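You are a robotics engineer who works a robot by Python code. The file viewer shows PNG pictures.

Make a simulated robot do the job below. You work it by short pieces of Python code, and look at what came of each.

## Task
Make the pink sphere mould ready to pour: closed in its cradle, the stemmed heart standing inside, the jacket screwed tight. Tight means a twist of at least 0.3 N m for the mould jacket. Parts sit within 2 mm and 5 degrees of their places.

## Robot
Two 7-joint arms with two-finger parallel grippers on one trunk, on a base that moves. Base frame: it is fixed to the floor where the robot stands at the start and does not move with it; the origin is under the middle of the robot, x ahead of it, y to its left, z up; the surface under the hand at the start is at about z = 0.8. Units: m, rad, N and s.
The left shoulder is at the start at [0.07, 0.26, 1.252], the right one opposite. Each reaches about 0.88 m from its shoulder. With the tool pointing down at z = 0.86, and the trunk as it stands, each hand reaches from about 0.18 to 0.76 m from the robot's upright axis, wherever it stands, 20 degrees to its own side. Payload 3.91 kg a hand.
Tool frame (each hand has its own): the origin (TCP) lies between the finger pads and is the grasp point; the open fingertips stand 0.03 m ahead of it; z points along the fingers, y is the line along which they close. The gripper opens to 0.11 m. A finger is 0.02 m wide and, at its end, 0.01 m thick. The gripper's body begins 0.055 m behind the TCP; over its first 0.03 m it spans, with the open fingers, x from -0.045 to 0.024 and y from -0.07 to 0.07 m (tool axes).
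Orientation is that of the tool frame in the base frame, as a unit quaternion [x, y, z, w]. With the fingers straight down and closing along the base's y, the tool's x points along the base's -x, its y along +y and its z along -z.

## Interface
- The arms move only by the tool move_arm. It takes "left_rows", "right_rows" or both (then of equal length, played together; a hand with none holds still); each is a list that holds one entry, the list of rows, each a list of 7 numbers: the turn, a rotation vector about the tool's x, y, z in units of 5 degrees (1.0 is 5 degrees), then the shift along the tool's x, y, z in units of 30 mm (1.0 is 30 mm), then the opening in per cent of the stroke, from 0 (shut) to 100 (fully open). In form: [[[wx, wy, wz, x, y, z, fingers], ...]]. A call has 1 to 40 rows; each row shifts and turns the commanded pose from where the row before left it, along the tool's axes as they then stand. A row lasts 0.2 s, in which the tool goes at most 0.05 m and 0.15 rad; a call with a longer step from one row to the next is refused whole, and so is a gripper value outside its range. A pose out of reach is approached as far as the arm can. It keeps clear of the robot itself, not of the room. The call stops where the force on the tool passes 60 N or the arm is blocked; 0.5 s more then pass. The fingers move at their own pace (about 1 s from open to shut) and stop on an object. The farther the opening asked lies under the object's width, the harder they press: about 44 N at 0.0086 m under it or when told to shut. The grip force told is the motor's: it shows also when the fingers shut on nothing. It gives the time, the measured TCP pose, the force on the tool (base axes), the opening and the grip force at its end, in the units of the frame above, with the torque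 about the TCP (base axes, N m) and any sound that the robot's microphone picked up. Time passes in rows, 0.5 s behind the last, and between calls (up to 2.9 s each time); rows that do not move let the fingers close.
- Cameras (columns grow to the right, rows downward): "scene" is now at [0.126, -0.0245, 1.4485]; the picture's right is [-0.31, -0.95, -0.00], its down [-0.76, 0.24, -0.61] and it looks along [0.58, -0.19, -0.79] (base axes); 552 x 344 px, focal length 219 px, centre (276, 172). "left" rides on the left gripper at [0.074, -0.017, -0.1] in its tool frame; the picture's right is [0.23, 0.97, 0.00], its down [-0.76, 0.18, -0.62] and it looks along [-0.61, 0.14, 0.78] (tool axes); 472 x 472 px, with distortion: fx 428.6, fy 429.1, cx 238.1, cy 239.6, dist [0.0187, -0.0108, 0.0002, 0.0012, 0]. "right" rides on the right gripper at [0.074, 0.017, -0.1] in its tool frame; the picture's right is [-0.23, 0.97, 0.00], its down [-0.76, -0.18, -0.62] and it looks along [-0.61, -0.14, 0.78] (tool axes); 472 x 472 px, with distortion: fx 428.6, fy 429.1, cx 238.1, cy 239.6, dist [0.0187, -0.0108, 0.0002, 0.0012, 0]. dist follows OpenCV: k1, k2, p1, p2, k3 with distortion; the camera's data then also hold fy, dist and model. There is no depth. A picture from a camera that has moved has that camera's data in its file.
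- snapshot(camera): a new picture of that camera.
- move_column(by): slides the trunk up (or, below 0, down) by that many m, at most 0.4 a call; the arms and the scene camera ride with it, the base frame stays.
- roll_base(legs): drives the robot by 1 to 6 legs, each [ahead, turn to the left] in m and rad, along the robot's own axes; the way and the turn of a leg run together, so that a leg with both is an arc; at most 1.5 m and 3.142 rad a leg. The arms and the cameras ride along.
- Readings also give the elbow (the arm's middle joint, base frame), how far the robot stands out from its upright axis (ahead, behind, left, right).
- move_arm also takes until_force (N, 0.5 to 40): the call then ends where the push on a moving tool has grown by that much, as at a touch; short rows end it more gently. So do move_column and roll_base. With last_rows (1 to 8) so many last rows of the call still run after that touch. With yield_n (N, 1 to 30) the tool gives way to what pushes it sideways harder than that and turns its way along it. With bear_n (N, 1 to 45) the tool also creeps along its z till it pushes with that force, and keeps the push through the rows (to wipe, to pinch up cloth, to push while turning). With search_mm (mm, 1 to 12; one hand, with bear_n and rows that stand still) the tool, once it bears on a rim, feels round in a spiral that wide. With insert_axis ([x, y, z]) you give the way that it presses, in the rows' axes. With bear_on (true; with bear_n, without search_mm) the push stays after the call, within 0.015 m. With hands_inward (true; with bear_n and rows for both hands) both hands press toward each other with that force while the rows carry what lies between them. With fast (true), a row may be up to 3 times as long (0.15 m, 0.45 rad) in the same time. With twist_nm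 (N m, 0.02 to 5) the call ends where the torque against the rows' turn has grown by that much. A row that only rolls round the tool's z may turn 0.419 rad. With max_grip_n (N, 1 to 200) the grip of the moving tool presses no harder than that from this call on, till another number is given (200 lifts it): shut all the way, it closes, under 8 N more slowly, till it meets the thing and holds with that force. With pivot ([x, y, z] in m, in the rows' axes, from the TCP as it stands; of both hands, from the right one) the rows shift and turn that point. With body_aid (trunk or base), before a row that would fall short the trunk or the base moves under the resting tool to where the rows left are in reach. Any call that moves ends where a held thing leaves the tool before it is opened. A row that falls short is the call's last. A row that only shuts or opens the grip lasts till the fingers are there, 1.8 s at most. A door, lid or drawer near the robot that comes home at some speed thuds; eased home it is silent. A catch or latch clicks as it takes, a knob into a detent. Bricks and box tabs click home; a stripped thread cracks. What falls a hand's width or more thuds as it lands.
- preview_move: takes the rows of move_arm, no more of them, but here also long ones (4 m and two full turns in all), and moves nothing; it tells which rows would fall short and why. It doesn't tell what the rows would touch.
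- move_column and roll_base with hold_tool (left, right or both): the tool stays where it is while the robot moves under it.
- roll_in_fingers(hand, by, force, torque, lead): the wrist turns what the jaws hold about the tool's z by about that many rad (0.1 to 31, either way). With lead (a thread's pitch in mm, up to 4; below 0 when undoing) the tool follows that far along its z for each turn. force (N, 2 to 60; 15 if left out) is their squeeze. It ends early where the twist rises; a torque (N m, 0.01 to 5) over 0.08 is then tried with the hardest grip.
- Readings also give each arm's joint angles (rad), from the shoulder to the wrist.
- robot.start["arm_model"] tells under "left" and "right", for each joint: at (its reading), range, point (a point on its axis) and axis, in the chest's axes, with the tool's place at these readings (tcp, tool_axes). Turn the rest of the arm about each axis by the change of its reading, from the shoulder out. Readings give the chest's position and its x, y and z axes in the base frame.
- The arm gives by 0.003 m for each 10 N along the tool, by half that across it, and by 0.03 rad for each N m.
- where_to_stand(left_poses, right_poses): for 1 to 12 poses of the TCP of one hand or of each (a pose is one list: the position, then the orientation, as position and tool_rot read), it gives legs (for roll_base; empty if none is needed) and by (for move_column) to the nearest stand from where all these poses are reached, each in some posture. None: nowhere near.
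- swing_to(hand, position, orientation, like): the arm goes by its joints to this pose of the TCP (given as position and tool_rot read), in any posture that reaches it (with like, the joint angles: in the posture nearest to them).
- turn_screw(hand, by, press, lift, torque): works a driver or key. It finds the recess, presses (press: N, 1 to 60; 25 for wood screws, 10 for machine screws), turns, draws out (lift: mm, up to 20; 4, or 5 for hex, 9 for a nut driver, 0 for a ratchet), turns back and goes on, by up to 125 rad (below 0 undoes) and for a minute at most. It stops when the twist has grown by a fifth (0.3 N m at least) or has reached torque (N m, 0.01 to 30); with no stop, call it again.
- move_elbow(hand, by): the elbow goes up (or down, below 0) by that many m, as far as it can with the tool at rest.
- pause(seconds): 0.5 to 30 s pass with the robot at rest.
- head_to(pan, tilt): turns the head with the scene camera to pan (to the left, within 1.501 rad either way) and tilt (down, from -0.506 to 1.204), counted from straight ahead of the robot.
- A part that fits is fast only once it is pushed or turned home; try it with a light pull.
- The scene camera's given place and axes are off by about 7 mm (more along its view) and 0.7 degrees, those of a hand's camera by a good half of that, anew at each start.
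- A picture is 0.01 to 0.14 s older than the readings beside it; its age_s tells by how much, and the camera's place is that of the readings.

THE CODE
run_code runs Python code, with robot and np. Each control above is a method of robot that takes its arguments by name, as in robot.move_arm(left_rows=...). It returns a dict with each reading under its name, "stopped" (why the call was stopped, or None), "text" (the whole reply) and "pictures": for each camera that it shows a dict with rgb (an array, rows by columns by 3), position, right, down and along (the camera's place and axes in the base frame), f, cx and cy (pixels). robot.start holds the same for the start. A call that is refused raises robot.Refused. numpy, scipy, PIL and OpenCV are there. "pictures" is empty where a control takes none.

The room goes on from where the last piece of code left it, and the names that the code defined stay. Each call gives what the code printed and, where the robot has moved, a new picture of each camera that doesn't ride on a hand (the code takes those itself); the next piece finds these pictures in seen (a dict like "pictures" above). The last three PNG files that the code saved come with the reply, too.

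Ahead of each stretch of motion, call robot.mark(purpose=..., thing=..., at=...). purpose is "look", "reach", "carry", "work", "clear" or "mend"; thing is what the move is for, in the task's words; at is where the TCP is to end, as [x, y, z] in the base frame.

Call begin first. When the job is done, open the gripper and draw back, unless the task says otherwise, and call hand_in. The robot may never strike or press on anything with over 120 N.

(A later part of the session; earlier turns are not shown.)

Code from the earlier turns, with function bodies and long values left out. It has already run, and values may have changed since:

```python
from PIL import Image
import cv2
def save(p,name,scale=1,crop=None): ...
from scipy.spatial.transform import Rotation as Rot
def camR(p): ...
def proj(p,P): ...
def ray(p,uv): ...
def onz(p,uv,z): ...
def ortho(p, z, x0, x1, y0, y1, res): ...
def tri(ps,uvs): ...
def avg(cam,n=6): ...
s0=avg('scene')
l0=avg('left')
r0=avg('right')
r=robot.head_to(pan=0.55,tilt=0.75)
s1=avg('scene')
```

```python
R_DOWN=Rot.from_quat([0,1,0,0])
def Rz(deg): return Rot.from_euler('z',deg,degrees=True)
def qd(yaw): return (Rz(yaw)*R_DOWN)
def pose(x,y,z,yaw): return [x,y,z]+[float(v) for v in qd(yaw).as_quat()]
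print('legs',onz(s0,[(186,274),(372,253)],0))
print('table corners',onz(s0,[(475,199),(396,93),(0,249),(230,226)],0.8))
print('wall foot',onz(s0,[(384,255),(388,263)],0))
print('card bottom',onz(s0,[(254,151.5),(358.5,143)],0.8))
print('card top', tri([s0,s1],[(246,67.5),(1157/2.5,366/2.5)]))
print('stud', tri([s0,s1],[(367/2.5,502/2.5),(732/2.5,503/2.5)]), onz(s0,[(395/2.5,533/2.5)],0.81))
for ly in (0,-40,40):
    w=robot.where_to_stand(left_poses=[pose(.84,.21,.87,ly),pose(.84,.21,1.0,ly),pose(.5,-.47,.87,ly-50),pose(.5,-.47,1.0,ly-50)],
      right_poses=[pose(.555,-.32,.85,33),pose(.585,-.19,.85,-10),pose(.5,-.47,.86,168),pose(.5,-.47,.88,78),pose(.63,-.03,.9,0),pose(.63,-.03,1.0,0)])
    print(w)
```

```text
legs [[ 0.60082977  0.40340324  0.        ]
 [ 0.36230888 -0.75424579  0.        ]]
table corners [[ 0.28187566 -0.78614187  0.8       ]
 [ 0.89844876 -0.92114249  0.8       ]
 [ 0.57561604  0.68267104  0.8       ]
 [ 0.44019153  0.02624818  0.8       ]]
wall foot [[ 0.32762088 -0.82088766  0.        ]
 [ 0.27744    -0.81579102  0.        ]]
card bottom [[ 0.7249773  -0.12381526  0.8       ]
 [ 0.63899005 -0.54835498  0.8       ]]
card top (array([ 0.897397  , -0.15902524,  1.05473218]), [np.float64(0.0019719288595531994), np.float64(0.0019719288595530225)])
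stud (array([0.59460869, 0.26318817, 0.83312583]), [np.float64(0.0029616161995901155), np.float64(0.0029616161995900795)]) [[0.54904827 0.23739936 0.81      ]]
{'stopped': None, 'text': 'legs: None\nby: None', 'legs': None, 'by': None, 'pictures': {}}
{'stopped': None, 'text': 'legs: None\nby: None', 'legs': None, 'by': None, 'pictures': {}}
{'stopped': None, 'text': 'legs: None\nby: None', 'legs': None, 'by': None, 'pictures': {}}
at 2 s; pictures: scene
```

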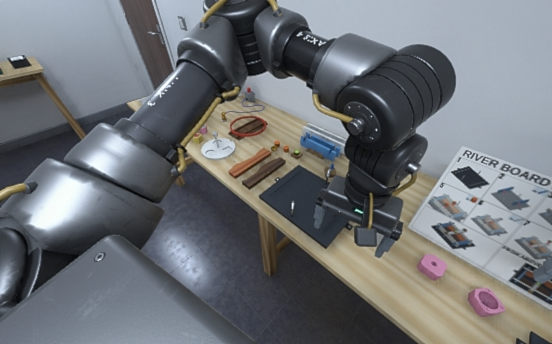

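```python
from scipy.optimize import least_squares
AM=robot.start['arm_model']
def fk(hand,q,full=False):
    m=AM[hand];R=np.eye(3);t=np.zeros(3);pts=[]
    for i in range(7):
        a=np.array(m['axis'][i]);a=a/np.linalg.norm(a);p=np.array(m['point'][i])
        pts.append(R@p+t)
        Ri=cv2.Rodrigues(a*(q[i]-m['at'][i]))[0]
        t=t+R@(p-Ri@p);R=R@Ri
    P=R@np.array(m['tcp'])+t;RR=R@np.array(m['tool_axes']).T
    return (P,RR,np.array(pts)) if full else (P,RR)
def ik(hand,P,R,stand=(0,0,0,1.2517),q0=None,marg=0.03):
    Rb=Rz(np.degrees(stand[2])).as_matrix();Pc=Rb.T@(np.array(P)-[stand[0],stand[1],stand[3]]);Rc=Rb.T@R.as_matrix()
    rg=np.array(AM[hand]['range']);lo=rg[:,0]+marg;hi=rg[:,1]-marg
    q0=np.clip(np.array(AM[hand]['at'] if q0 is None else q0),lo+1e-4,hi-1e-4)
    lo[6]=-10;hi[6]=10
    def f(q):
        p,r=fk(hand,q);return np.r_[(p-Pc)*10,cv2.Rodrigues(Rc.T@r)[0].ravel()*2,0.005*(q-q0)[:6]]
    s=least_squares(f,q0,bounds=(lo,hi));return s.x,np.linalg.norm(s.fun[:6])/10
np.set_printoptions(precision=4,suppress=True,linewidth=150)
T={'heart':(.84,.21,.87),'cradle':(.5,-.47,.87),'cradleup':(.5,-.47,1.0),'lower':(.555,-.32,.85),'upper':(.585,-.19,.85),'jacket':(.63,-.03,.9)}
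for st in [(0,0,0,1.25),(0.15,0,0,1.25),(0.15,-0.02,-0.35,1.25),(0.15,-0.02,-0.35,1.15),(0.2,0.03,0.3,1.25)]:
    print('stand',st)
    for h in ('left','right'):
        for k,P in T.items():
            q,e=ik(h,P,qd(0),st);print('  ',h,k,np.round(q,2),round(e,4))
for nm,kw in [('L heart',dict(left_poses=[pose(.84,.21,.87,0)])),('L both',dict(left_poses=[pose(.84,.21,.87,30),pose(.5,-.47,.87,-20)])),('R both',dict(right_poses=[pose(.84,.21,.87,60),pose(.5,-.47,.87,30)]))]:
    print(nm,robot.where_to_stand(**kw)['text'])
```

```text
stand (0, 0, 0, 1.25)
   left heart [ 1.42 -0.04 -2.54  0.26 -0.63  0.68 -3.82] 0.0903
   left cradle [ 1.04 -0.37 -1.45  1.02 -0.71 -0.5  -3.82] 0.2193
   left cradleup [ 1.43 -0.37 -1.56  1.12 -0.81 -0.17 -3.35] 0.2162
   left lower [ 1.11 -0.37 -1.36  0.82 -0.96 -0.51 -3.87] 0.1316
   left upper [ 1.1  -0.37 -1.02  0.59 -1.18 -0.78 -4.16] 0.0662
   left jacket [ 1.62 -0.37 -2.51  0.71 -0.84  0.7  -3.37] 0.0043
   right heart [ 1.45 -0.37 -2.54  0.42 -0.3   0.47  3.06] 0.1931
   right cradle [ 1.51  0.99 -1.9   1.53 -1.19 -0.02  2.12] 0.0
   right cradleup [ 1.85  1.02 -1.96  1.66 -1.41  0.13  2.2 ] 0.0
   right lower [ 1.5   0.62 -1.96  1.45 -1.13 -0.01  2.41] 0.0
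   right upper [ 1.54  0.29 -2.06  1.3  -1.08  0.1   2.61] 0.0
   right jacket [ 1.6  -0.2  -2.23  0.78 -1.09  0.47  2.66] 0.0
stand (0.15, 0, 0, 1.25)
   left heart [ 1.54  0.   -2.5   0.62 -0.88  0.69 -3.83] 0.0
   left cradle [ 0.8  -0.37 -1.43  1.25 -0.71 -0.73 -3.83] 0.2061
   left cradleup [ 1.37 -0.37 -1.56  1.38 -0.85 -0.22 -3.13] 0.2128
   left lower [ 1.05 -0.37 -1.46  1.13 -1.12 -0.54 -3.49] 0.1094
   left upper [ 1.2  -0.37 -1.54  1.04 -1.4  -0.38 -3.36] 0.033
   left jacket [ 1.49 -0.09 -1.76  1.42 -1.38 -0.05 -3.2 ] 0.0
   right heart [ 1.07 -0.37 -0.7   0.51 -0.81 -0.96  1.56] 0.1117
   right cradle [ 1.49  1.31 -1.95  2.08 -1.18 -0.23  2.3 ] 0.0
   right cradleup [ 2.16  1.34 -2.21  2.25 -1.44  0.06  2.44] 0.0
   right lower [ 1.43  0.85 -1.92  2.07 -1.21 -0.29  2.74] 0.0
   right upper [ 1.52  0.45 -2.04  1.96 -1.13 -0.22  3.04] 0.0
   right jacket [ 1.59  0.05 -1.92  1.62 -1.22  0.    3.14] 0.0
stand (0.15, -0.02, -0.35, 1.25)
   left heart [ 1.4   0.8  -1.69  1.18 -1.3  -0.02 -3.98] 0.0
   left cradle [ 1.19 -0.37 -1.48  0.99 -1.11 -0.4  -3.2 ] 0.1059
   left cradleup [ 1.6  -0.37 -1.62  1.14 -1.13  0.01 -2.84] 0.1032
   left lower [ 1.26 -0.37 -1.56  0.86 -1.42 -0.3  -3.17] 0.0131
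   left upper [ 1.37 -0.04 -1.77  1.44 -1.36 -0.17 -2.88] 0.0
   left jacket [ 1.54  0.4  -1.84  1.93 -1.31 -0.13 -2.84] 0.0
   right heart [ 1.1  -0.37 -1.44  0.91 -0.7  -0.45  2.05] 0.2208
   right cradle [ 1.61  0.69 -2.09  1.83 -1.09 -0.09  2.33] 0.0
   right cradleup [ 1.84  0.75 -1.94  1.97 -1.33  0.11  2.42] 0.0
   right lower [ 1.56  0.29 -2.08  1.74 -1.06 -0.09  2.65] 0.0
   right upper [ 1.5  -0.02 -1.98  1.54 -1.16 -0.06  2.79] 0.0
   right jacket [ 1.4  -0.37 -1.64  1.08 -1.44 -0.14  2.67] 0.013
stand (0.15, -0.02, -0.35, 1.15)
   left heart [ 1.76  0.81 -2.01  1.35 -1.3   0.19 -3.83] 0.0
   left cradle [ 1.5  -0.37 -1.6   1.11 -1.14 -0.08 -2.9 ] 0.1037
   left cradleup [ 1.9  -0.37 -1.7   1.19 -1.05  0.3  -2.66] 0.1022
   left lower [ 1.55 -0.37 -1.68  1.05 -1.44  0.03 -2.94] 0.0087
   left upper [ 1.61 -0.03 -1.75  1.61 -1.39  0.03 -2.73] 0.0
   left jacket [ 1.74  0.42 -1.76  2.04 -1.39  0.09 -2.75] 0.0
   right heart [ 1.37 -0.37 -1.53  0.98 -0.79 -0.22  2.39] 0.2157
   right cradle [ 1.78  0.74 -1.95  1.95 -1.29  0.05  2.41] 0.0
   right cradleup [ 2.09  0.73 -1.94  1.98 -1.41  0.34  2.42] 0.0
   right lower [ 1.7   0.35 -1.91  1.87 -1.26  0.03  2.73] 0.0
   right upper [ 1.64  0.02 -1.8   1.68 -1.34  0.05  2.87] 0.0
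   right jacket [ 1.68 -0.37 -1.67  1.21 -1.44  0.14  2.81] 0.0106
stand (0.2, 0.03, 0.3, 1.25)
   left heart [ 1.5  -0.37 -2.54  0.49 -0.84  0.72 -3.8 ] 0.0181
   left cradle [ 0.17 -0.37 -1.53  1.46 -0.12 -1.   -4.85] 0.2732
   left cradleup [ 0.23 -0.37 -1.52  1.66 -0.16 -1.07 -4.77] 0.3003
   left lower [ 0.3  -0.37 -1.41  1.44 -0.27 -1.23 -4.81] 0.1787
   left upper [ 0.91 -0.37 -1.47  1.32 -1.18 -0.66 -3.65] 0.1132
   left jacket [ 1.35 -0.37 -1.61  1.29 -1.44 -0.21 -3.37] 0.0276
   right heart [ 1.46 -0.36 -2.54  0.39 -0.94  0.76  2.95] 0.0085
   right cradle [ 1.66  2.04 -2.11  2.2  -1.21 -0.3   1.99] 0.0
   right cradleup [ 1.04  2.14 -1.33  2.39 -1.22  0.03  2.16] 0.0
   right lower [ 1.53  1.42 -2.25  2.38 -1.03 -0.5   2.69] 0.0
   right upper [ 1.41  0.92 -2.05  2.39 -1.2  -0.5   3.26] 0.0
   right jacket [ 1.65  0.43 -2.06  2.2  -1.15 -0.2   3.58] 0.0
L heart legs: [[0.0, -0.321], [0.2372, 0.0], [0.0, 0.321]]
by: -0.1
L both legs: [[0.0, -0.785], [0.2121, 0.0], [0.0, 0.262]]
by: -0.1
R both legs: [[0.0, 0.644], [0.375, 0.0], [0.0, -0.644]]
by: -0.1
at 2 s; pictures: scene
```

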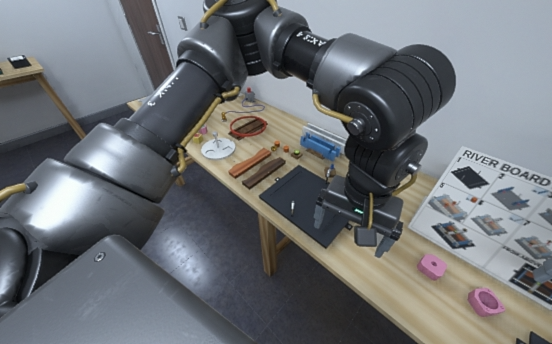

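```python
from PIL import ImageDraw
ST=r
def tcp(st=None,hand='right'):
    st=st or ST
    return np.array(st[hand+'_position'],float),Rot.from_quat(st[hand+'_tool_rot'])
P,R=tcp();print(ST['right_position'],ST['right_tool_rot'],ST['right_joint angles'])
print('cam in tool',R.inv().apply(r0['position']-P),R.inv().apply(camR(r0)))
pts=[(x,y,0.03) for x in (-.01,.01) for y in (-.055,.055)]
uv=proj(r0,P+R.apply(pts));print(uv)
def view(p,name,crop,sc,pts=(),lines=(),gain=1,gamma=1):
    a=np.clip((np.asarray(p['rgb'],float)/255*gain),0,1)**gamma*255
    im=Image.fromarray(a.astype(np.uint8)).crop(crop);im=im.resize((int(im.width*sc),int(im.height*sc)),Image.BICUBIC)
    d=ImageDraw.Draw(im)
    f=lambda u:((u[0]+.5-crop[0])*sc,(u[1]+.5-crop[1])*sc)
    for u in pts:
        x,y=f(u);d.ellipse([x-2,y-2,x+2,y+2],fill=(255,0,0))
    for L in lines: d.line([f(u) for u in L],fill=(0,255,0),width=1)
    if name: im.save(name)
    return im
view(r0,'r.png',(0,100,472,380),2.5,uv)
view(r0,'r2.png',(205,45,315,160),9)
view(r0,'r3.png',(0,0,180,130),6,gain=2.5)
```

```text
[0.4901, -0.3258, 1.0841] [0.0, 1.0, 0.0, -0.001] [2.007, 0.787, -1.888, 1.939, -1.459, 0.283, 2.691]
cam in tool [ 0.0765  0.0171 -0.0995] [[-0.2282  0.9736 -0.001 ]
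 [-0.7607 -0.1789 -0.6239]
 [-0.6076 -0.1417  0.7815]]
[[105.8481 234.0457]
 [401.9798 176.3373]
 [ 82.2936 190.5435]
 [402.3215 122.5336]]
at 2 s; pictures: r.png, r2.png, r3.png
```

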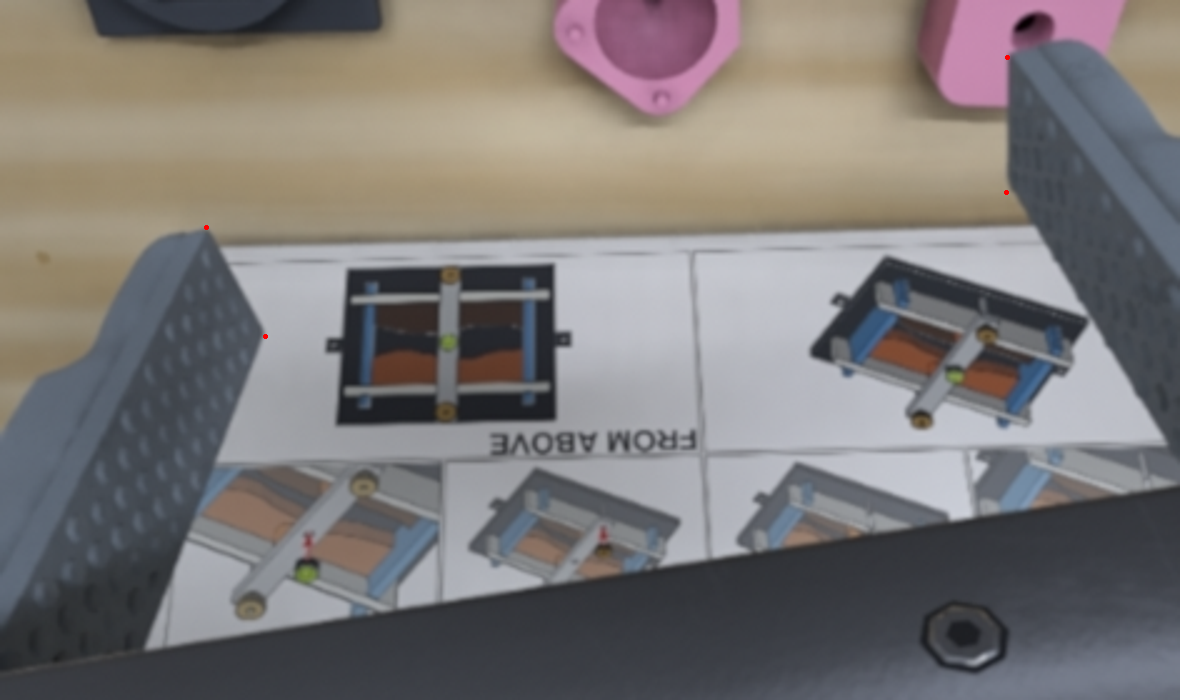

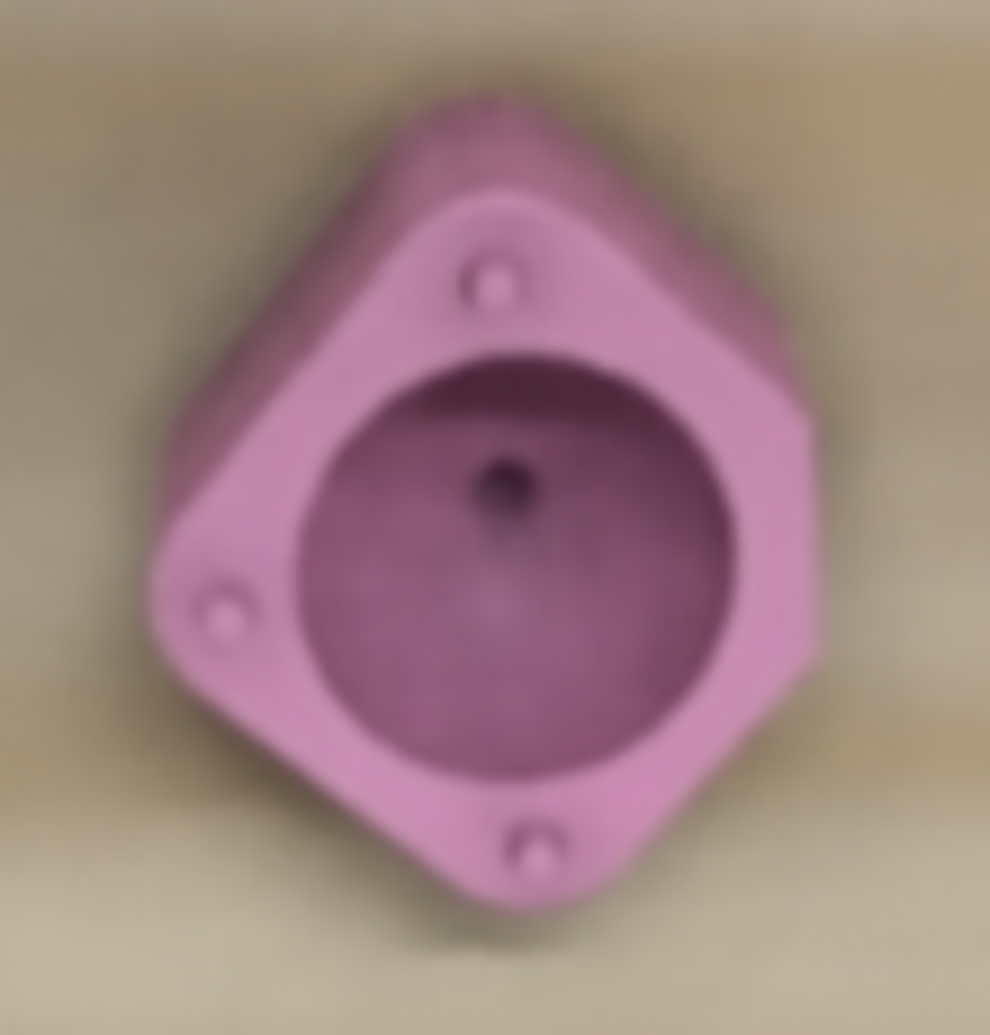

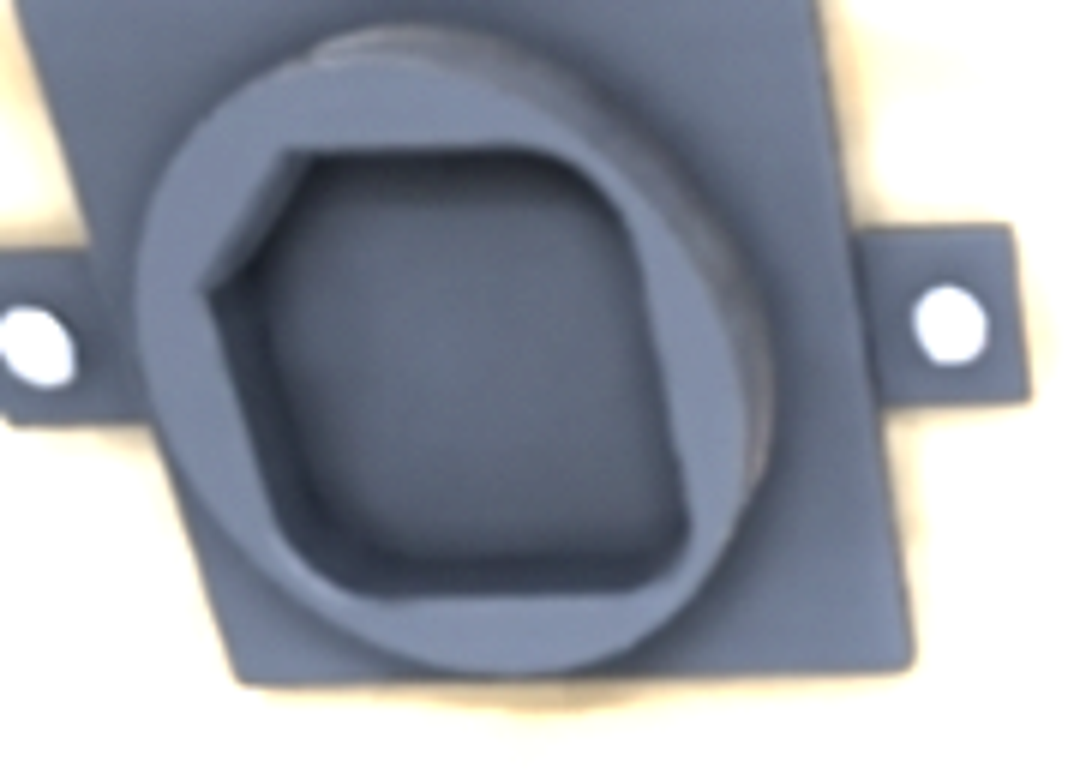

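```python
from scipy.ndimage import map_coordinates, gaussian_filter1d
def outline(a,rc,ch,n=10,trim=0.12):
    # square half-side a, corner radius rc, chamfer leg ch at corner (+,+); returns pts, normals (ccw)
    P=[];N=[]
    def seg(A,B,m):
        A=np.array(A);B=np.array(B);d=(B-A)/np.linalg.norm(B-A)
        for t in np.linspace(trim,1-trim,m): P.append(A+(B-A)*t);N.append([d[1],-d[0]])
    def arc(c,a0):
        for t in np.radians(a0+90*np.linspace(.1,.9,5)): P.append(np.array(c)+rc*np.array([np.cos(t),np.sin(t)]));N.append([np.cos(t),np.sin(t)])
    b=a-rc
    seg((a,-b),(a,a-ch),n);seg((a,a-ch),(a-ch,a),6);seg((a-ch,a),(-b,a),n);arc((-b,b),90)
    seg((-a,b),(-a,-b),n);arc((-b,-b),180);seg((-b,-a),(b,-a),n);arc((b,-b),270)
    return np.array(P),np.array(N)
def circle(r,n=36):
    t=np.linspace(0,2*np.pi,n,endpoint=False);N=np.c_[np.cos(t),np.sin(t)];return r*N,N
def place(PN,x,y,z,yaw):
    P,N=PN;c,s=np.cos(np.radians(yaw)),np.sin(np.radians(yaw));M=np.array([[c,s],[-s,c]])
    return np.c_[P@M+[x,y],np.full(len(P),z)],np.c_[N@M,np.zeros(len(P))]
def findedges(p,P,N,w=3,sign=0,wt=None):
    uv=proj(p,P);tn=np.cross(N,[0,0,1.]) if wt is None else wt
    t=proj(p,P+tn*1e-4)-uv;t/=np.linalg.norm(t,axis=1,keepdims=True)+1e-12
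    n=np.c_[t[:,1],-t[:,0]];o=proj(p,P+N*1e-4)-uv;n*=np.sign((n*o).sum(1))[:,None]
    s=np.arange(-w-1,w+1.01,0.25);img=np.sqrt(np.asarray(p['rgb'],float))
    prof=0
    for k in (-1,0,1):
        X=uv[:,None,:]+n[:,None,:]*s[None,:,None]+k*t[:,None,:]*.8
        prof=prof+np.stack([map_coordinates(img[...,c],[X[...,1],X[...,0]],order=1,mode='nearest') for c in range(3)],-1)/3
    prof=prof**2
    g=gaussian_filter1d(prof,2.5,axis=1,order=1)*4
    m=np.linalg.norm(g,axis=2)
    if sign: m=m*(np.sign(g.sum(2))==sign)
    m[:,:3]=0;m[:,-3:]=0
    i=np.clip(m.argmax(1),1,len(s)-2);ar=np.arange(len(i));a,b,c=m[ar,i-1],m[ar,i],m[ar,i+1]
    off=s[i]+0.25*np.clip(0.5*(a-c)/(a-2*b+c-1e-9),-1,1)
    H,W=img.shape[:2]
    ok=(i>3)&(i<len(s)-4)&(uv[:,0]>2)&(uv[:,0]<W-3)&(uv[:,1]>2)&(uv[:,1]<H-3)
    return uv+n*off[:,None],n,b*ok
def fit(par,free,model,ws=(5,3,2,1.5),thr=3,prior=None,verbose=True):
    # model(par)-> list of (pic,P,N,sign)
    par=dict(par)
    for w in ws:
        E=[findedges(p,P,N,w,sg) for p,P,N,sg in model(par)]
        def f(x):
            q=dict(par);q.update(zip(free,x));out=[]
            for (p,P,N,sg),(e,n,m) in zip(model(q),E): out.append((((proj(p,P)-e)*n).sum(1))[m>thr])
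            if prior: out.append(np.array(prior(q)))
            return np.concatenate(out)
        x0=np.array([par[k] for k in free]);sc=np.array([1. if 'yaw' in k else 1e-3 for k in free])
        s=least_squares(lambda u:f(x0+u*sc),np.zeros(len(free)),loss='soft_l1',f_scale=0.3,diff_step=None)
        par.update(zip(free,x0+s.x*sc))
    try: sd=np.sqrt(np.diag(np.linalg.inv(s.jac.T@s.jac)))*sc*0.3
    except Exception: sd=sc*np.nan
    if verbose: print({k:(round(float(par[k]),4),round(float(d),4)) for k,d in zip(free,sd)},'n',len(s.fun),'med',np.median(abs(s.fun)).round(3))
    return par
c=onz(r0,[(205+515/9-.5,45+567/9-.5)],0.83)[0];print(c)
def mlow(pics): return lambda q:[x for p in pics for x in ((p,*place(outline(q['a'],q['rc'],q['ch']),q['x'],q['y'],q['z'],q['yaw']),0),(p,*place(circle(q['r']),q['x'],q['y'],q['z'],0),1))]
LO=fit(dict(x=c[0],y=c[1],z=.83,yaw=33,a=.025,rc=.01,ch=.013,r=.02),['x','y','yaw','a','rc','ch','r'],mlow([r0]))
c=onz(r0,[(450/6-.5,380/6-.5)],0.825)[0];print(c)
def mcr(pics): return lambda q:[x for p in pics for x in ((p,*place(outline(q['a'],q['rc'],q['ch']),q['x'],q['y'],q['z'],q['yaw']),1),(p,*place(circle(q['r']),q['x'],q['y'],q['z'],0),-1))]
CR=fit(dict(x=c[0],y=c[1],z=.825,yaw=168.6,a=.026,rc=.011,ch=.013,r=.036),['x','y','yaw','a','rc','ch','r'],mcr([r0]),thr=1.5)
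c=onz(r0,[(200+853/4-.5,20+372/4-.5)],0.83)[0];print(c)
UP=fit(dict(x=c[0],y=c[1],z=.83,yaw=80,a=.025,rc=.01,ch=.013,r=.006),['x','y','yaw','a','r'],mlow([r0]))
view(r0,'r.png',(0,0,472,170),3,[u for m in (mlow([r0])(LO),mcr([r0])(CR),mlow([r0])(UP)) for p,P,N,s in m for u in proj(p,P)]+list(proj(r0,place(outline(LO['a'],LO['rc'],LO['ch']),LO['x'],LO['y'],.8,LO['yaw'])[0])),gamma=.7)
```

```text
[ 0.5534 -0.3208  0.83  ]
{'x': (0.5541, 0.0001), 'y': (-0.3208, 0.0), 'yaw': (37.7287, 0.305), 'a': (0.0278, 0.0), 'rc': (0.0118, 0.0004), 'ch': (0.0161, 0.0002), 'r': (0.0207, 0.0001)} n 97 med 0.192
[ 0.4851 -0.4603  0.825 ]
{'x': (0.4857, 0.0), 'y': (-0.4609, 0.0001), 'yaw': (168.1176, 0.2839), 'a': (0.0288, 0.0), 'rc': (0.0132, 0.0003), 'ch': (0.0155, 0.0002), 'r': (0.0395, 0.0001)} n 97 med 0.195
[ 0.5874 -0.1968  0.83  ]
{'x': (0.5868, 0.0001), 'y': (-0.1969, 0.0001), 'yaw': (74.411, 0.3821), 'a': (0.0276, 0.0001), 'r': (0.0066, 0.0001)} n 84 med 0.297
at 2 s; pictures: r.png
```

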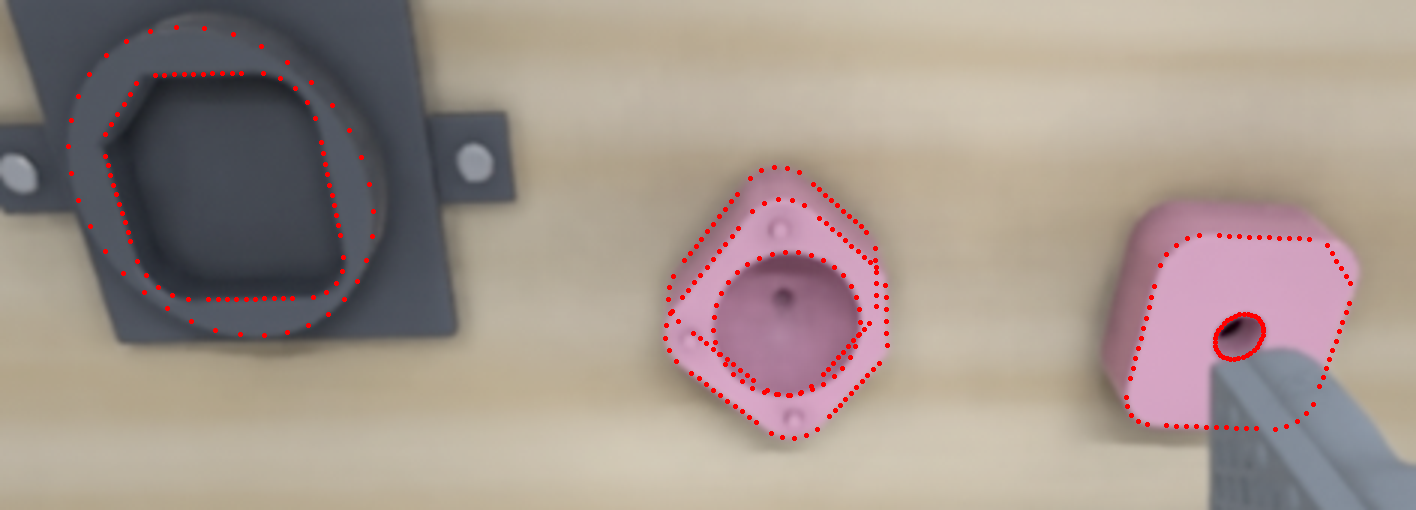

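```python
from scipy.interpolate import CubicSpline, PchipInterpolator
CAM_T=np.array([0.074,0.017,-0.1])
GRIP=100.
def brief(r):
    print('t',r['clock'],'stopped:',r['stopped']);P,R=tcp(r)
    e=(R*R_DOWN.inv()).as_euler('ZYX',degrees=True)
    print(' P',P,'ypr',e.round(2),'F',r['right_ft_force'],'M',r['right_moment'],'gap',r['right_finger_gap'],'gf',r['right_finger_force'])
    print(' q',r['right_joint angles'],'chest',r['chest position'])
    known=set(robot.start.keys())
    for k in r:
        if k not in known: print(' ',k,r[k])
def yaw_of(R): return (R*R_DOWN.inv()).as_euler('ZYX',degrees=True)[0]
def rows_from(P0,R0,poses):
    rows=[];P,R=np.array(P0),R0
    for Pn,Rn,g in poses:
        rows.append([float(v) for v in np.r_[(R.inv()*Rn).as_rotvec()/np.radians(5),R.inv().apply(Pn-P)/0.03,g]]);P,R=np.array(Pn),Rn
    return rows
def smoothpath(W,blend=0.04):
    W=[np.array(w,float) for w in W];pts=[W[0]]
    for i in range(1,len(W)-1):
        a,b,c=W[i-1],W[i],W[i+1];la=np.linalg.norm((b-a)[:3]);lc=np.linalg.norm((c-b)[:3])
        A=b+(a-b)*min(.5,blend/max(la,1e-9));C=b+(c-b)*min(.5,blend/max(lc,1e-9))
        pts+=[(1-t)**2*A+2*t*(1-t)*b+t*t*C for t in np.linspace(0,1,12)]
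    pts.append(W[-1]);return np.array(pts)
def plan(wps,v=0.03,w=0.135,blend=0.04,start=None,nmin=2):
    # wps: (x,y,z,yaw[deg, unwrapped from CMD],grip); tool is straightened to vertical on the way
    P0,R0,y0=start or CMD
    tilt=(R0*qd(y0).inv()).as_rotvec()
    W=[np.r_[P0,y0,GRIP]]+[np.array(x,float) for x in wps];pts=smoothpath(W,blend)
    d=np.diff(pts,axis=0);c=np.maximum(np.linalg.norm(d[:,:3],axis=1)/v,abs(np.radians(d[:,3]))/w)+1e-9
    s=np.r_[0,np.cumsum(c)];n=nmin
    while True:
        k=np.arange(n)+.5;vel=np.minimum(1,np.minimum(k,n-k)/2.0)
        if vel.sum()>=s[-1]: break
        n+=1
    u=np.cumsum(vel)/vel.sum();Q=np.stack([np.interp(u*s[-1],s,pts[:,j]) for j in range(5)],1)
    poses=[(q[:3],Rot.from_rotvec(tilt*(1-uu))*qd(q[3]),float(np.clip(q[4],0,100))) for q,uu in zip(Q,u)]
    return rows_from(P0,R0,poses),Q
def sync(r,yaw):
    global CMD,ST
    ST=r;P,R=tcp(r);y=yaw_of(R);y=yaw+((y-yaw+180)%360-180);CMD=(P,R,y)
def go(wps,v=0.03,w=0.135,blend=0.04,nmin=2,resync=False,**kw):
    global GRIP,CMD,ST
    rows,Q=plan(wps,v,w,blend,nmin=nmin)
    assert len(rows)<=40,len(rows)
    r=robot.move_arm(right_rows=[rows],**kw);GRIP=float(Q[-1,4]);ST=r
    if r['stopped'] or resync: sync(r,Q[-1,3])
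    else: CMD=(Q[-1,:3],qd(Q[-1,3]),Q[-1,3])
    brief(r);return r
def prev(wps,**kw):
    rows,Q=plan(wps,**kw);print(len(rows),robot.preview_move(right_rows=[rows])['text'])
sync(ST,0)
r0['st']=ST
PICS={'r0':r0}
def shot(name,n=5):
    p=avg('right',n);p['st']=ST;p['cmd']=CMD;PICS[name]=p;P,R=tcp();print('cam in tool',R.inv().apply(p['position']-P));return p
wp=[(0.554,-0.321,0.94,37.7,78)]
prev(wp)
robot.mark(purpose="reach",thing="lower mould half",at=[0.554,-0.321,0.85])
robot.head_to(pan=-0.5,tilt=0.95)
r=go(wp)
print(r['pictures'].keys())
r1=shot('r1');save(r1,'r.png',2)
```

```text
8 every row is in reach
t 5.3 stopped: None
 P [ 0.5522 -0.3229  0.9403] ypr [37.56  0.   -0.36] F [0.5, -0.3, -1.0] M [0.0, 0.0, -0.03] gap 0.0871 gf 0.0
 q [1.806, 0.616, -2.189, 1.628, -1.084, 0.161, 1.906] chest [-0.0001, -0.0007, 1.2504]
  right joints allow a turn about the tool's z of [1.222, -4.887]
dict_keys([])
cam in tool [ 0.0733  0.0191 -0.0991]
at 5 s; pictures: scene, r.png
```

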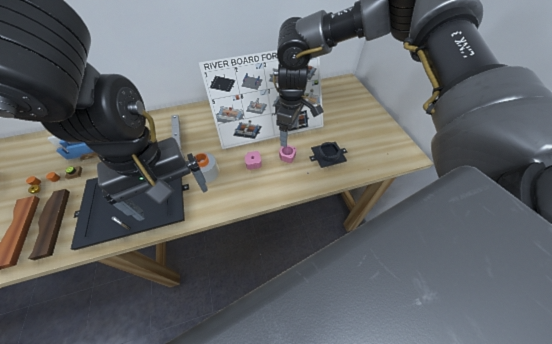

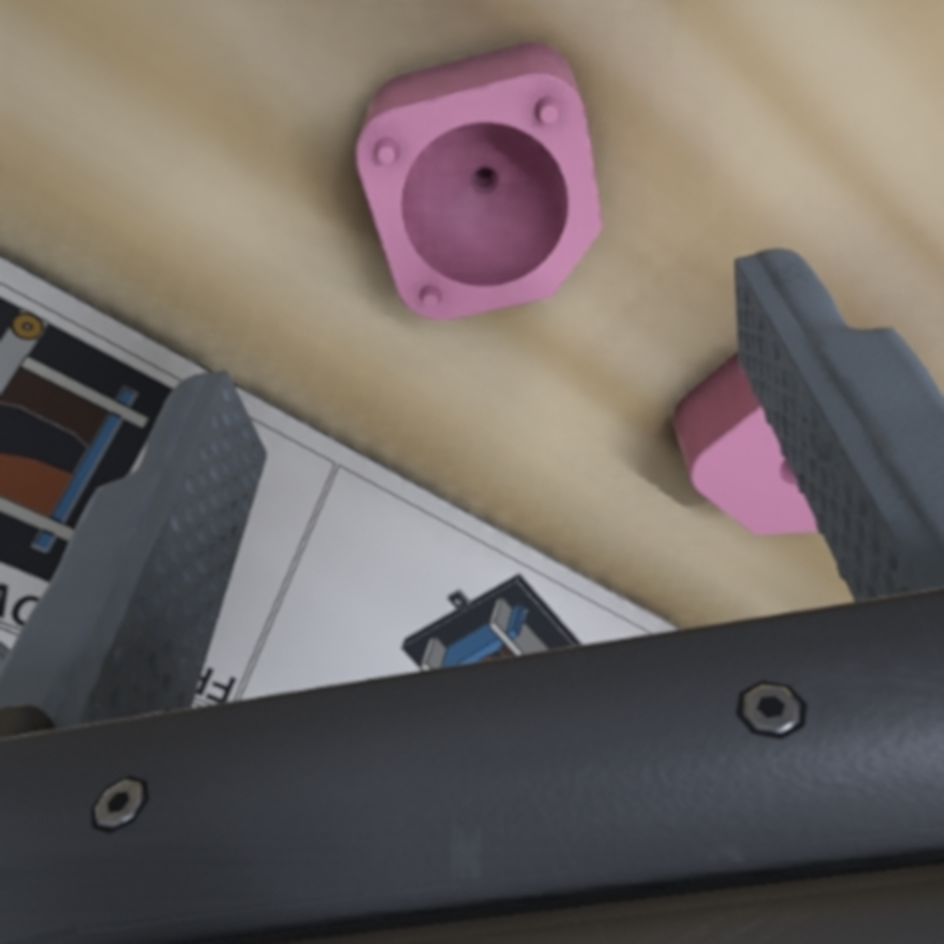

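```python
def camtool():
    al=np.array([-0.074,-0.017,0]);al/=np.linalg.norm(al)
    s=0.6225;c=np.sqrt(1-s*s)
    along=al*s+np.array([0,0,c]);right=np.array([al[1],-al[0],0]);down=np.cross(along,right)
    return np.array([right,down,along])
CT=camtool();print(CT)
def ypr(R): return (R*R_DOWN.inv()).as_euler('ZYX',degrees=True).round(2)
def three(p):
    st=p['st'];P,R=tcp(st)
    Rc=Rot.from_matrix(camR(p).T@CT);Pc=p['position']-Rc.apply(CAM_T)
    Pf,Rf=fk('right',st['right_joint angles']);A=np.array(st['chest axes']).T
    print(' read',P,ypr(R),'\n cam ',Pc,ypr(Rc),'\n fk  ',A@Pf+st['chest position'],ypr(Rot.from_matrix(A@Rf)),'chest',st['chest position'],'\n cmd ',p.get('cmd',[None])[0])
three(r0);three(r1)
LO1=fit(LO,['x','y','yaw','a','rc','ch','r'],mlow([r1]),ws=(10,6,3,2))
LO2=fit(LO1,['x','y','z','yaw','a','rc','ch','r'],mlow([r0,r1]),ws=(8,6,3,2))
view(r1,'r.png',(160,10,320,170),6,[u for p,P,N,s in mlow([r1])(LO1) for u in proj(p,P)]+list(proj(r1,place(outline(LO1['a'],LO1['rc'],LO1['ch']),LO1['x'],LO1['y'],.8,LO1['yaw'])[0])))
```

```text
[[-0.2239  0.9746  0.    ]
 [-0.7628 -0.1752 -0.6225]
 [-0.6067 -0.1394  0.7826]]
 read [ 0.4901 -0.3258  1.0841] [0.   0.11 0.  ] 
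 cam  [ 0.4877 -0.326   1.0838] [-0.25  0.    0.03] 
 fk   [ 0.4887 -0.3259  1.0843] [-0.04 -0.02  0.07] chest [0.0003, -0.001, 1.2517] 
 cmd  None
 read [ 0.5522 -0.3229  0.9403] [37.56  0.   -0.36] 
 cam  [ 0.5516 -0.3207  0.9394] [37.39 -0.06 -0.24] 
 fk   [ 0.5518 -0.3216  0.9394] [37.67  0.08 -0.27] chest [-0.0001, -0.0007, 1.2504] 
 cmd  [ 0.554 -0.321  0.94 ]
{'x': (0.555, 0.0), 'y': (-0.3175, 0.0), 'yaw': (37.733, 0.1856), 'a': (0.0277, 0.0), 'rc': (0.0117, 0.0002), 'ch': (0.0276, 0.0014), 'r': (0.0207, 0.0)} n 95 med 0.237
{'x': (0.5503, 0.0002), 'y': (-0.3198, 0.0001), 'z': (0.8432, 0.0005), 'yaw': (37.6211, 0.1774), 'a': (0.026, 0.0001), 'rc': (0.0111, 0.0002), 'ch': (0.0254, 0.0004), 'r': (0.0194, 0.0001)} n 179 med 0.508
at 5 s; pictures: r.png
```

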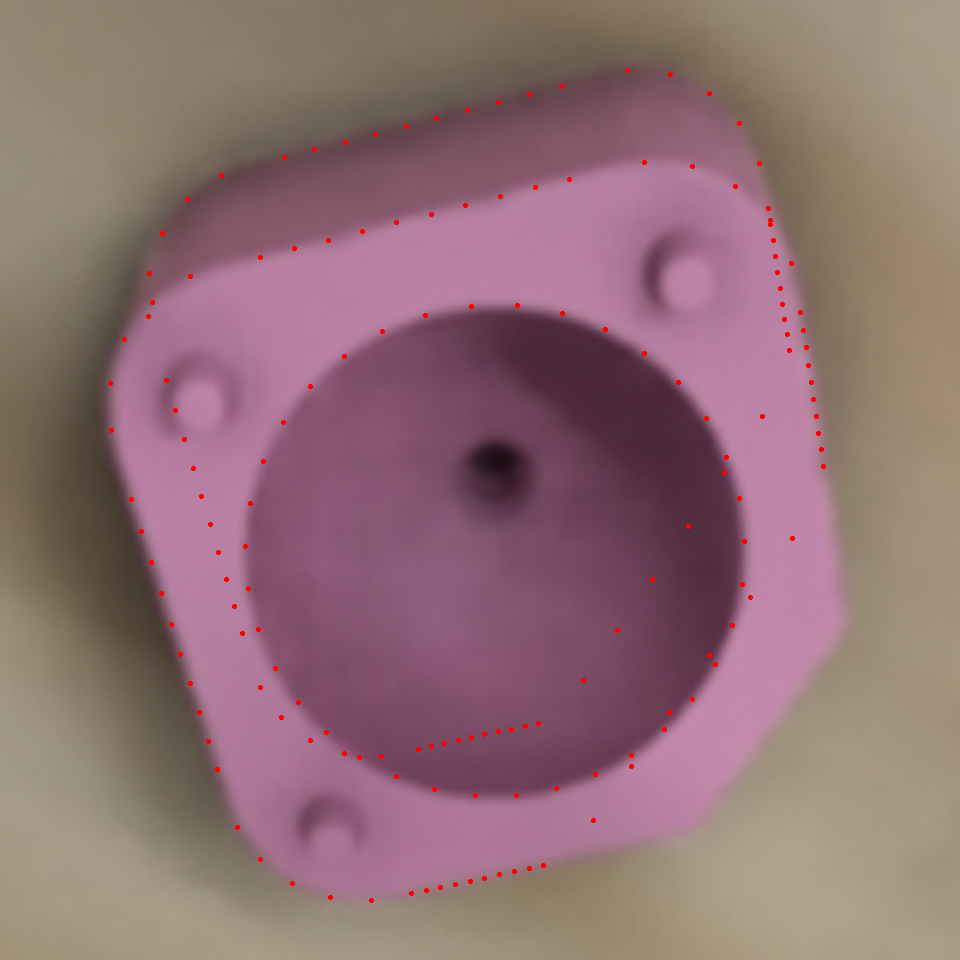

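```python
# nominal camera axes in tool frame (from start data)
CT=np.array([[-0.2283,0.9736,0.0],[-0.7619,-0.1786,-0.6226],[-0.6062,-0.1421,0.7825]]);u_,s_,vt_=np.linalg.svd(CT);CT=u_@vt_
def toolpose(p):
    st=p['st'];P,R=tcp(st)
    Rc=Rot.from_matrix(camR(p).T@CT);Pc=p['position']-Rc.apply(CAM_T)
    Pf,Rf=fk('right',st['right_joint angles']);A=np.array(st['chest axes']).T
    Pf=A@Pf+st['chest position'];Rf=Rot.from_matrix(A@Rf)
    return (P+Pc+Pf)/3,Rot.concatenate([R,Rc,Rf]).mean()
for p in PICS.values(): p['tp']=toolpose(p)
def incam(p,he,P=np.zeros(3),R=Rot.identity()):
    M=(R*Rot.from_rotvec(he[3:])).as_matrix()@CT.T
    q=dict(p);q['position']=P+R.apply(CAM_T+he[:3]);q['right'],q['down'],q['along']=M.T;return q
ims=[]
for p in (r0,r1):
    g=p['st']['right_finger_gap']/2;q=incam(p,np.zeros(6))
    L=[proj(q,[(-.01,y,-.03),(-.01,y,.03),(.01,y,.03),(.01,y,-.03)]) for y in (-g,g)]
    a=view(p,None,(0,170,160,380),4,lines=L);b=view(p,None,(350,105,472,315),4,lines=L)
    ims.append(np.hstack([np.array(a),np.array(b)]))
Image.fromarray(ims[0]).save('a.png');Image.fromarray(ims[1]).save('b.png')
```

```text
at 5 s; pictures: a.png, b.png
```

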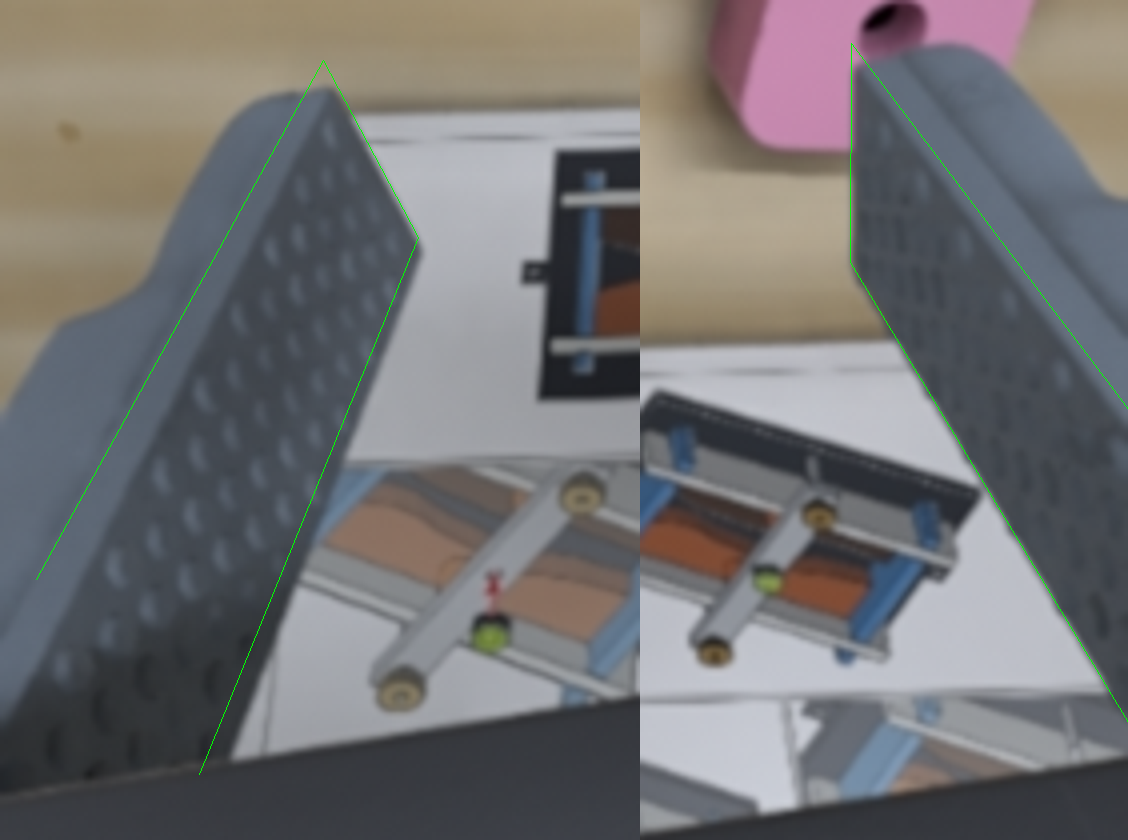

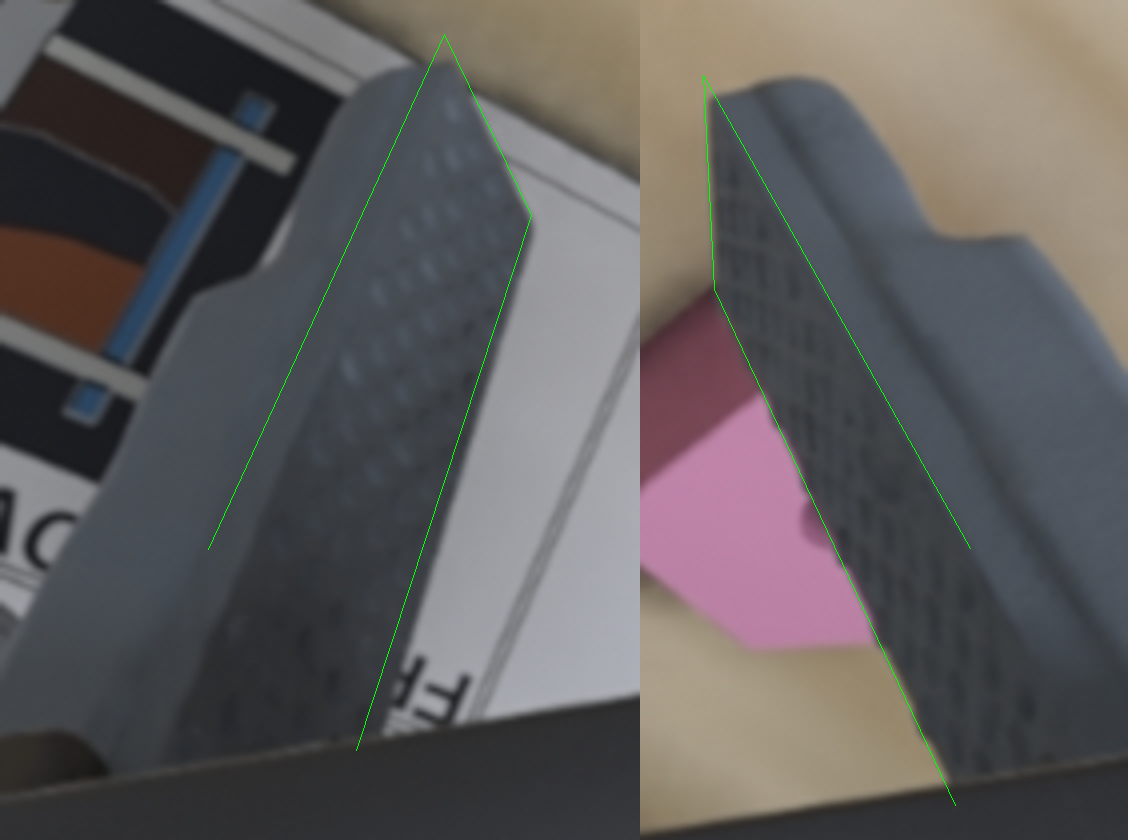

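```python
c1=lambda u:(u[0]/4-.5,170+u[1]/4-.5);c2=lambda u:(350+(u[0]-640)/4-.5,105+u[1]/4-.5)
FC=[(.1099,-1,1,c1((331,89))),(.1099,-1,-1,c1((423,251))),(.1099,1,1,c2((854,67))),(.1099,1,-1,c2((853,268))),
    (.0871,-1,1,c1((452,62))),(.0871,-1,-1,c1((535,227))),(.0871,1,1,c2((708,97))),(.0871,1,-1,c2((717,297)))]
FE=[(.1099,-1,-1,c1((232,758))),(.1099,-1,1,c1((35,680))),(.1099,1,-1,c2((1108,690))),(.1099,1,1,c2((1122,450))),(.0871,-1,-1,c1((385,735))),(.0871,1,-1,c2((950,780)))]
HK=['h0','h1','h2','h3','h4','h5']
def he_of(q): return np.array([q[k] for k in HK])
def fingerres(q):
    c=incam(r0,he_of(q));out=[]
    for g,sy,sx,uv in FC: out+=list((proj(c,[(sx*q['hw'],sy*(g/2+q['dg']),q['zt'])])[0]-uv)/1.0)
    for g,sy,sx,uv in FE:
        a,b=proj(c,[(sx*q['hw'],sy*(g/2+q['dg']),z) for z in (.03,-.03)]);d=(b-a)/np.linalg.norm(b-a);e=np.array(uv)-a;out.append((d[0]*e[1]-d[1]*e[0])/1.5)
    return out
def PP(n,q):
    p=PICS[n];P,R=p['tp'];d=np.array([q.get(n+'_%d'%i,0) for i in range(6)])
    return incam(p,he_of(q),P+d[:3],Rot.from_rotvec(d[3:])*R)
def sub(q,pre): return {k[len(pre):]:v for k,v in q.items() if k.startswith(pre)}
def mkprior(names):
    def prior(q):
        he=he_of(q)
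        o=list(he[:3]/.0025)+list(he[3:]/.0045)+fingerres(q)+[(q['hw']-.0095)/.001,q['dg']/.0003,(q['zt']-.03)/.0007]
        for n in names: o+=[q[n+'_%d'%i]/(.0005 if i<3 else .001) for i in range(6)]
        return np.array(o)*0.3
    return prior
def bfit(par,free,model,prior,ws=(3,2,1.5),thr=2):
    par=dict(par)
    for w in ws:
        E=[findedges(p,P,N,w,sg) for p,P,N,sg in model(par)]
        def f(x):
            q=dict(par);q.update(zip(free,x));out=[]
            for (p,P,N,sg),(e,n,m) in zip(model(q),E): out.append((((proj(p,P)-e)*n).sum(1))[m>thr])
            o=np.concatenate(out);o=np.sign(o)*0.4*np.sqrt(np.log1p((o/.4)**2))*0.6
            return np.r_[o,prior(q)]
        x0=np.array([par[k] for k in free]);sc=np.array([1. if 'yaw' in k else 1e-3 for k in free])
        s=least_squares(lambda u:f(x0+u*sc),np.zeros(len(free)),max_nfev=30)
        par.update(zip(free,x0+s.x*sc))
    sd=np.sqrt(np.diag(np.linalg.pinv(s.jac.T@s.jac)))*sc*0.3
    print({k:(round(float(par[k]),4),round(float(d),4)) for k,d in zip(free,sd) if '_' not in k or k[-1] in '012'},'n',len(s.fun),'med',np.median(abs(s.fun)).round(3))
    return par
G={k:0. for k in HK};G.update(hw=.009,dg=0.,zt=.03)
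fr=HK+['hw','dg','zt']
s=least_squares(lambda x:mkprior([])(dict(zip(fr,x*1e-3))),np.array([G[k] for k in fr])*1e3);G.update(zip(fr,s.x*1e-3));print(s.x,np.round(fingerres(G),1))
A0=fit(LO,['x','y','yaw','a','r'],mlow([PP('r0',G)]),ws=(6,4,2,1.5))
A1=fit(dict(LO,x=LO1['x'],y=LO1['y']),['x','y','yaw','a','r'],mlow([PP('r1',G)]),ws=(8,5,3,2))
```

```text
[ 2.3423 -0.2668  0.5838 -4.5285 -5.8966  5.0348  9.3337  0.0628 29.951 ] [ 0.8 -0.2  0.1 -0.1 -0.2  0.2 -0.1  0.4  0.6  0.   0.2  0.2 -0.5  0.8 -0.   0.  -0.7 -0.7 -0.   1.9 -0.8 -0.7]
{'x': (0.5549, 0.0001), 'y': (-0.3203, 0.0), 'yaw': (37.3909, 0.298), 'a': (0.0279, 0.0), 'r': (0.0207, 0.0001)} n 97 med 0.178
{'x': (0.5543, 0.0), 'y': (-0.3193, 0.0), 'yaw': (37.5466, 0.1858), 'a': (0.0278, 0.0), 'r': (0.0207, 0.0)} n 97 med 0.239
at 5 s; pictures: none, as the robot has not moved
```

```python
G.update({'L'+k:v for k,v in A1.items()})
def pk(ns): return [n+'_%d'%i for n in ns for i in range(6)]
for k in pk(['r0','r1']): G[k]=0.
mod=lambda q: mlow([PP('r0',q),PP('r1',q)])(sub(q,'L'))
G=bfit(G,fr+pk(['r0','r1'])+['L'+k for k in A1],mod,mkprior(['r0','r1']),ws=(4,2))
p0=PP('r0',G)
CR=fit(CR,['x','y','yaw','a','rc','ch','r'],mcr([p0]),thr=1.5,ws=(4,2,1.5))
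def closed(U): return np.r_[U,U[:1]]
ol=outline(CR['a']-.0003,CR['rc'],CR['ch'],trim=0)
a=view(p0,None,(0,0,180,130),6,gain=3.2,pts=[u for z in (.825,.810) for u in proj(p0,place(ol,CR['x'],CR['y'],z,CR['yaw'])[0])]+list(proj(p0,place(circle(.0395),CR['x'],CR['y'],.806,0)[0])));a.save('a.png')
for z in (.80,.805,.81):
    b=onz(p0,[(950/6-.5,325/6-.5),(37/6-.5,347/6-.5)],z);c=onz(p0,[(915/6-.5,670/6-.5),(238/6-.5,687/6-.5)],z)
    print(z,'bolts mid',b.mean(0),np.linalg.norm(b[0]-b[1]),'plate',c,np.linalg.norm(c[0]-c[1]))
# profile across the far wall & side wall
import matplotlib; matplotlib.use('Agg'); import matplotlib.pyplot as plt
fig,ax=plt.subplots(figsize=(9,5))
zs=np.linspace(.835,.79,91)
for nm,pts in (('far',[(-CR['a'],t) for t in np.linspace(-.01,.01,9)]),('side',[(t,CR['a']) for t in np.linspace(-.012,.008,9)])):
    pr=[]
    for z in zs:
        uv=proj(p0,place((np.array(pts),np.array(pts)),CR['x'],CR['y'],z,CR['yaw'])[0]);pr.append(map_coordinates(p0['rgb'].astype(float).mean(2),[uv[:,1],uv[:,0]],order=1).mean())
    ax.plot(zs,pr,label=nm)
ax.legend();ax.grid();fig.savefig('b.png')
s2=avg('scene');save(s2,'c.png',9,(235,130,355,180))
```

```text
{'h0': (0.0024, 0.0005), 'h1': (-0.0005, 0.0004), 'h2': (0.0002, 0.001), 'h3': (-0.0059, 0.0022), 'h4': (-0.0046, 0.0025), 'h5': (0.0039, 0.0025), 'hw': (0.0094, 0.0001), 'dg': (0.0002, 0.0003), 'zt': (0.03, 0.0007), 'r0_0': (-0.0001, 0.0004), 'r0_1': (0.0003, 0.0004), 'r0_2': (-0.0002, 0.0005), 'r1_0': (0.0001, 0.0004), 'r1_1': (-0.0003, 0.0004), 'r1_2': (0.0002, 0.0005), 'Lx': (0.5546, 0.0008), 'Ly': (-0.3195, 0.0005), 'Lz': (0.8291, 0.0019), 'Lyaw': (37.5403, 0.2781), 'La': (0.0279, 0.0002), 'Lrc': (0.0118, 0.0003), 'Lch': (0.016, 0.0002), 'Lr': (0.0208, 0.0001)} n 237 med 0.11
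{'x': (0.485, 0.0), 'y': (-0.459, 0.0001), 'yaw': (167.8434, 0.2754), 'a': (0.0288, 0.0), 'rc': (0.0132, 0.0003), 'ch': (0.0154, 0.0002), 'r': (0.0394, 0.0001)} n 97 med 0.169
0.8 bolts mid [ 0.4854 -0.4601  0.8   ] 0.12945483636923444 plate [[ 0.5452 -0.4195  0.8   ]
 [ 0.5235 -0.5215  0.8   ]] 0.10433070893074914
0.805 bolts mid [ 0.4845 -0.4581  0.805 ] 0.12776837176634395 plate [[ 0.5435 -0.418   0.805 ]
 [ 0.522  -0.5187  0.805 ]] 0.10297154729151668
0.81 bolts mid [ 0.4835 -0.4562  0.81  ] 0.12608190716345338 plate [[ 0.5417 -0.4166  0.81  ]
 [ 0.5206 -0.516   0.81  ]] 0.10161238565228417
Traceback (most recent call last):
  File "code15", line 16, in <module>
    import matplotlib; matplotlib.use('Agg'); import matplotlib.pyplot as plt
    ^^^^^^^^^^^^^^^^^
ModuleNotFoundError: No module named 'matplotlib'
at 5 s; pictures: a.png
```

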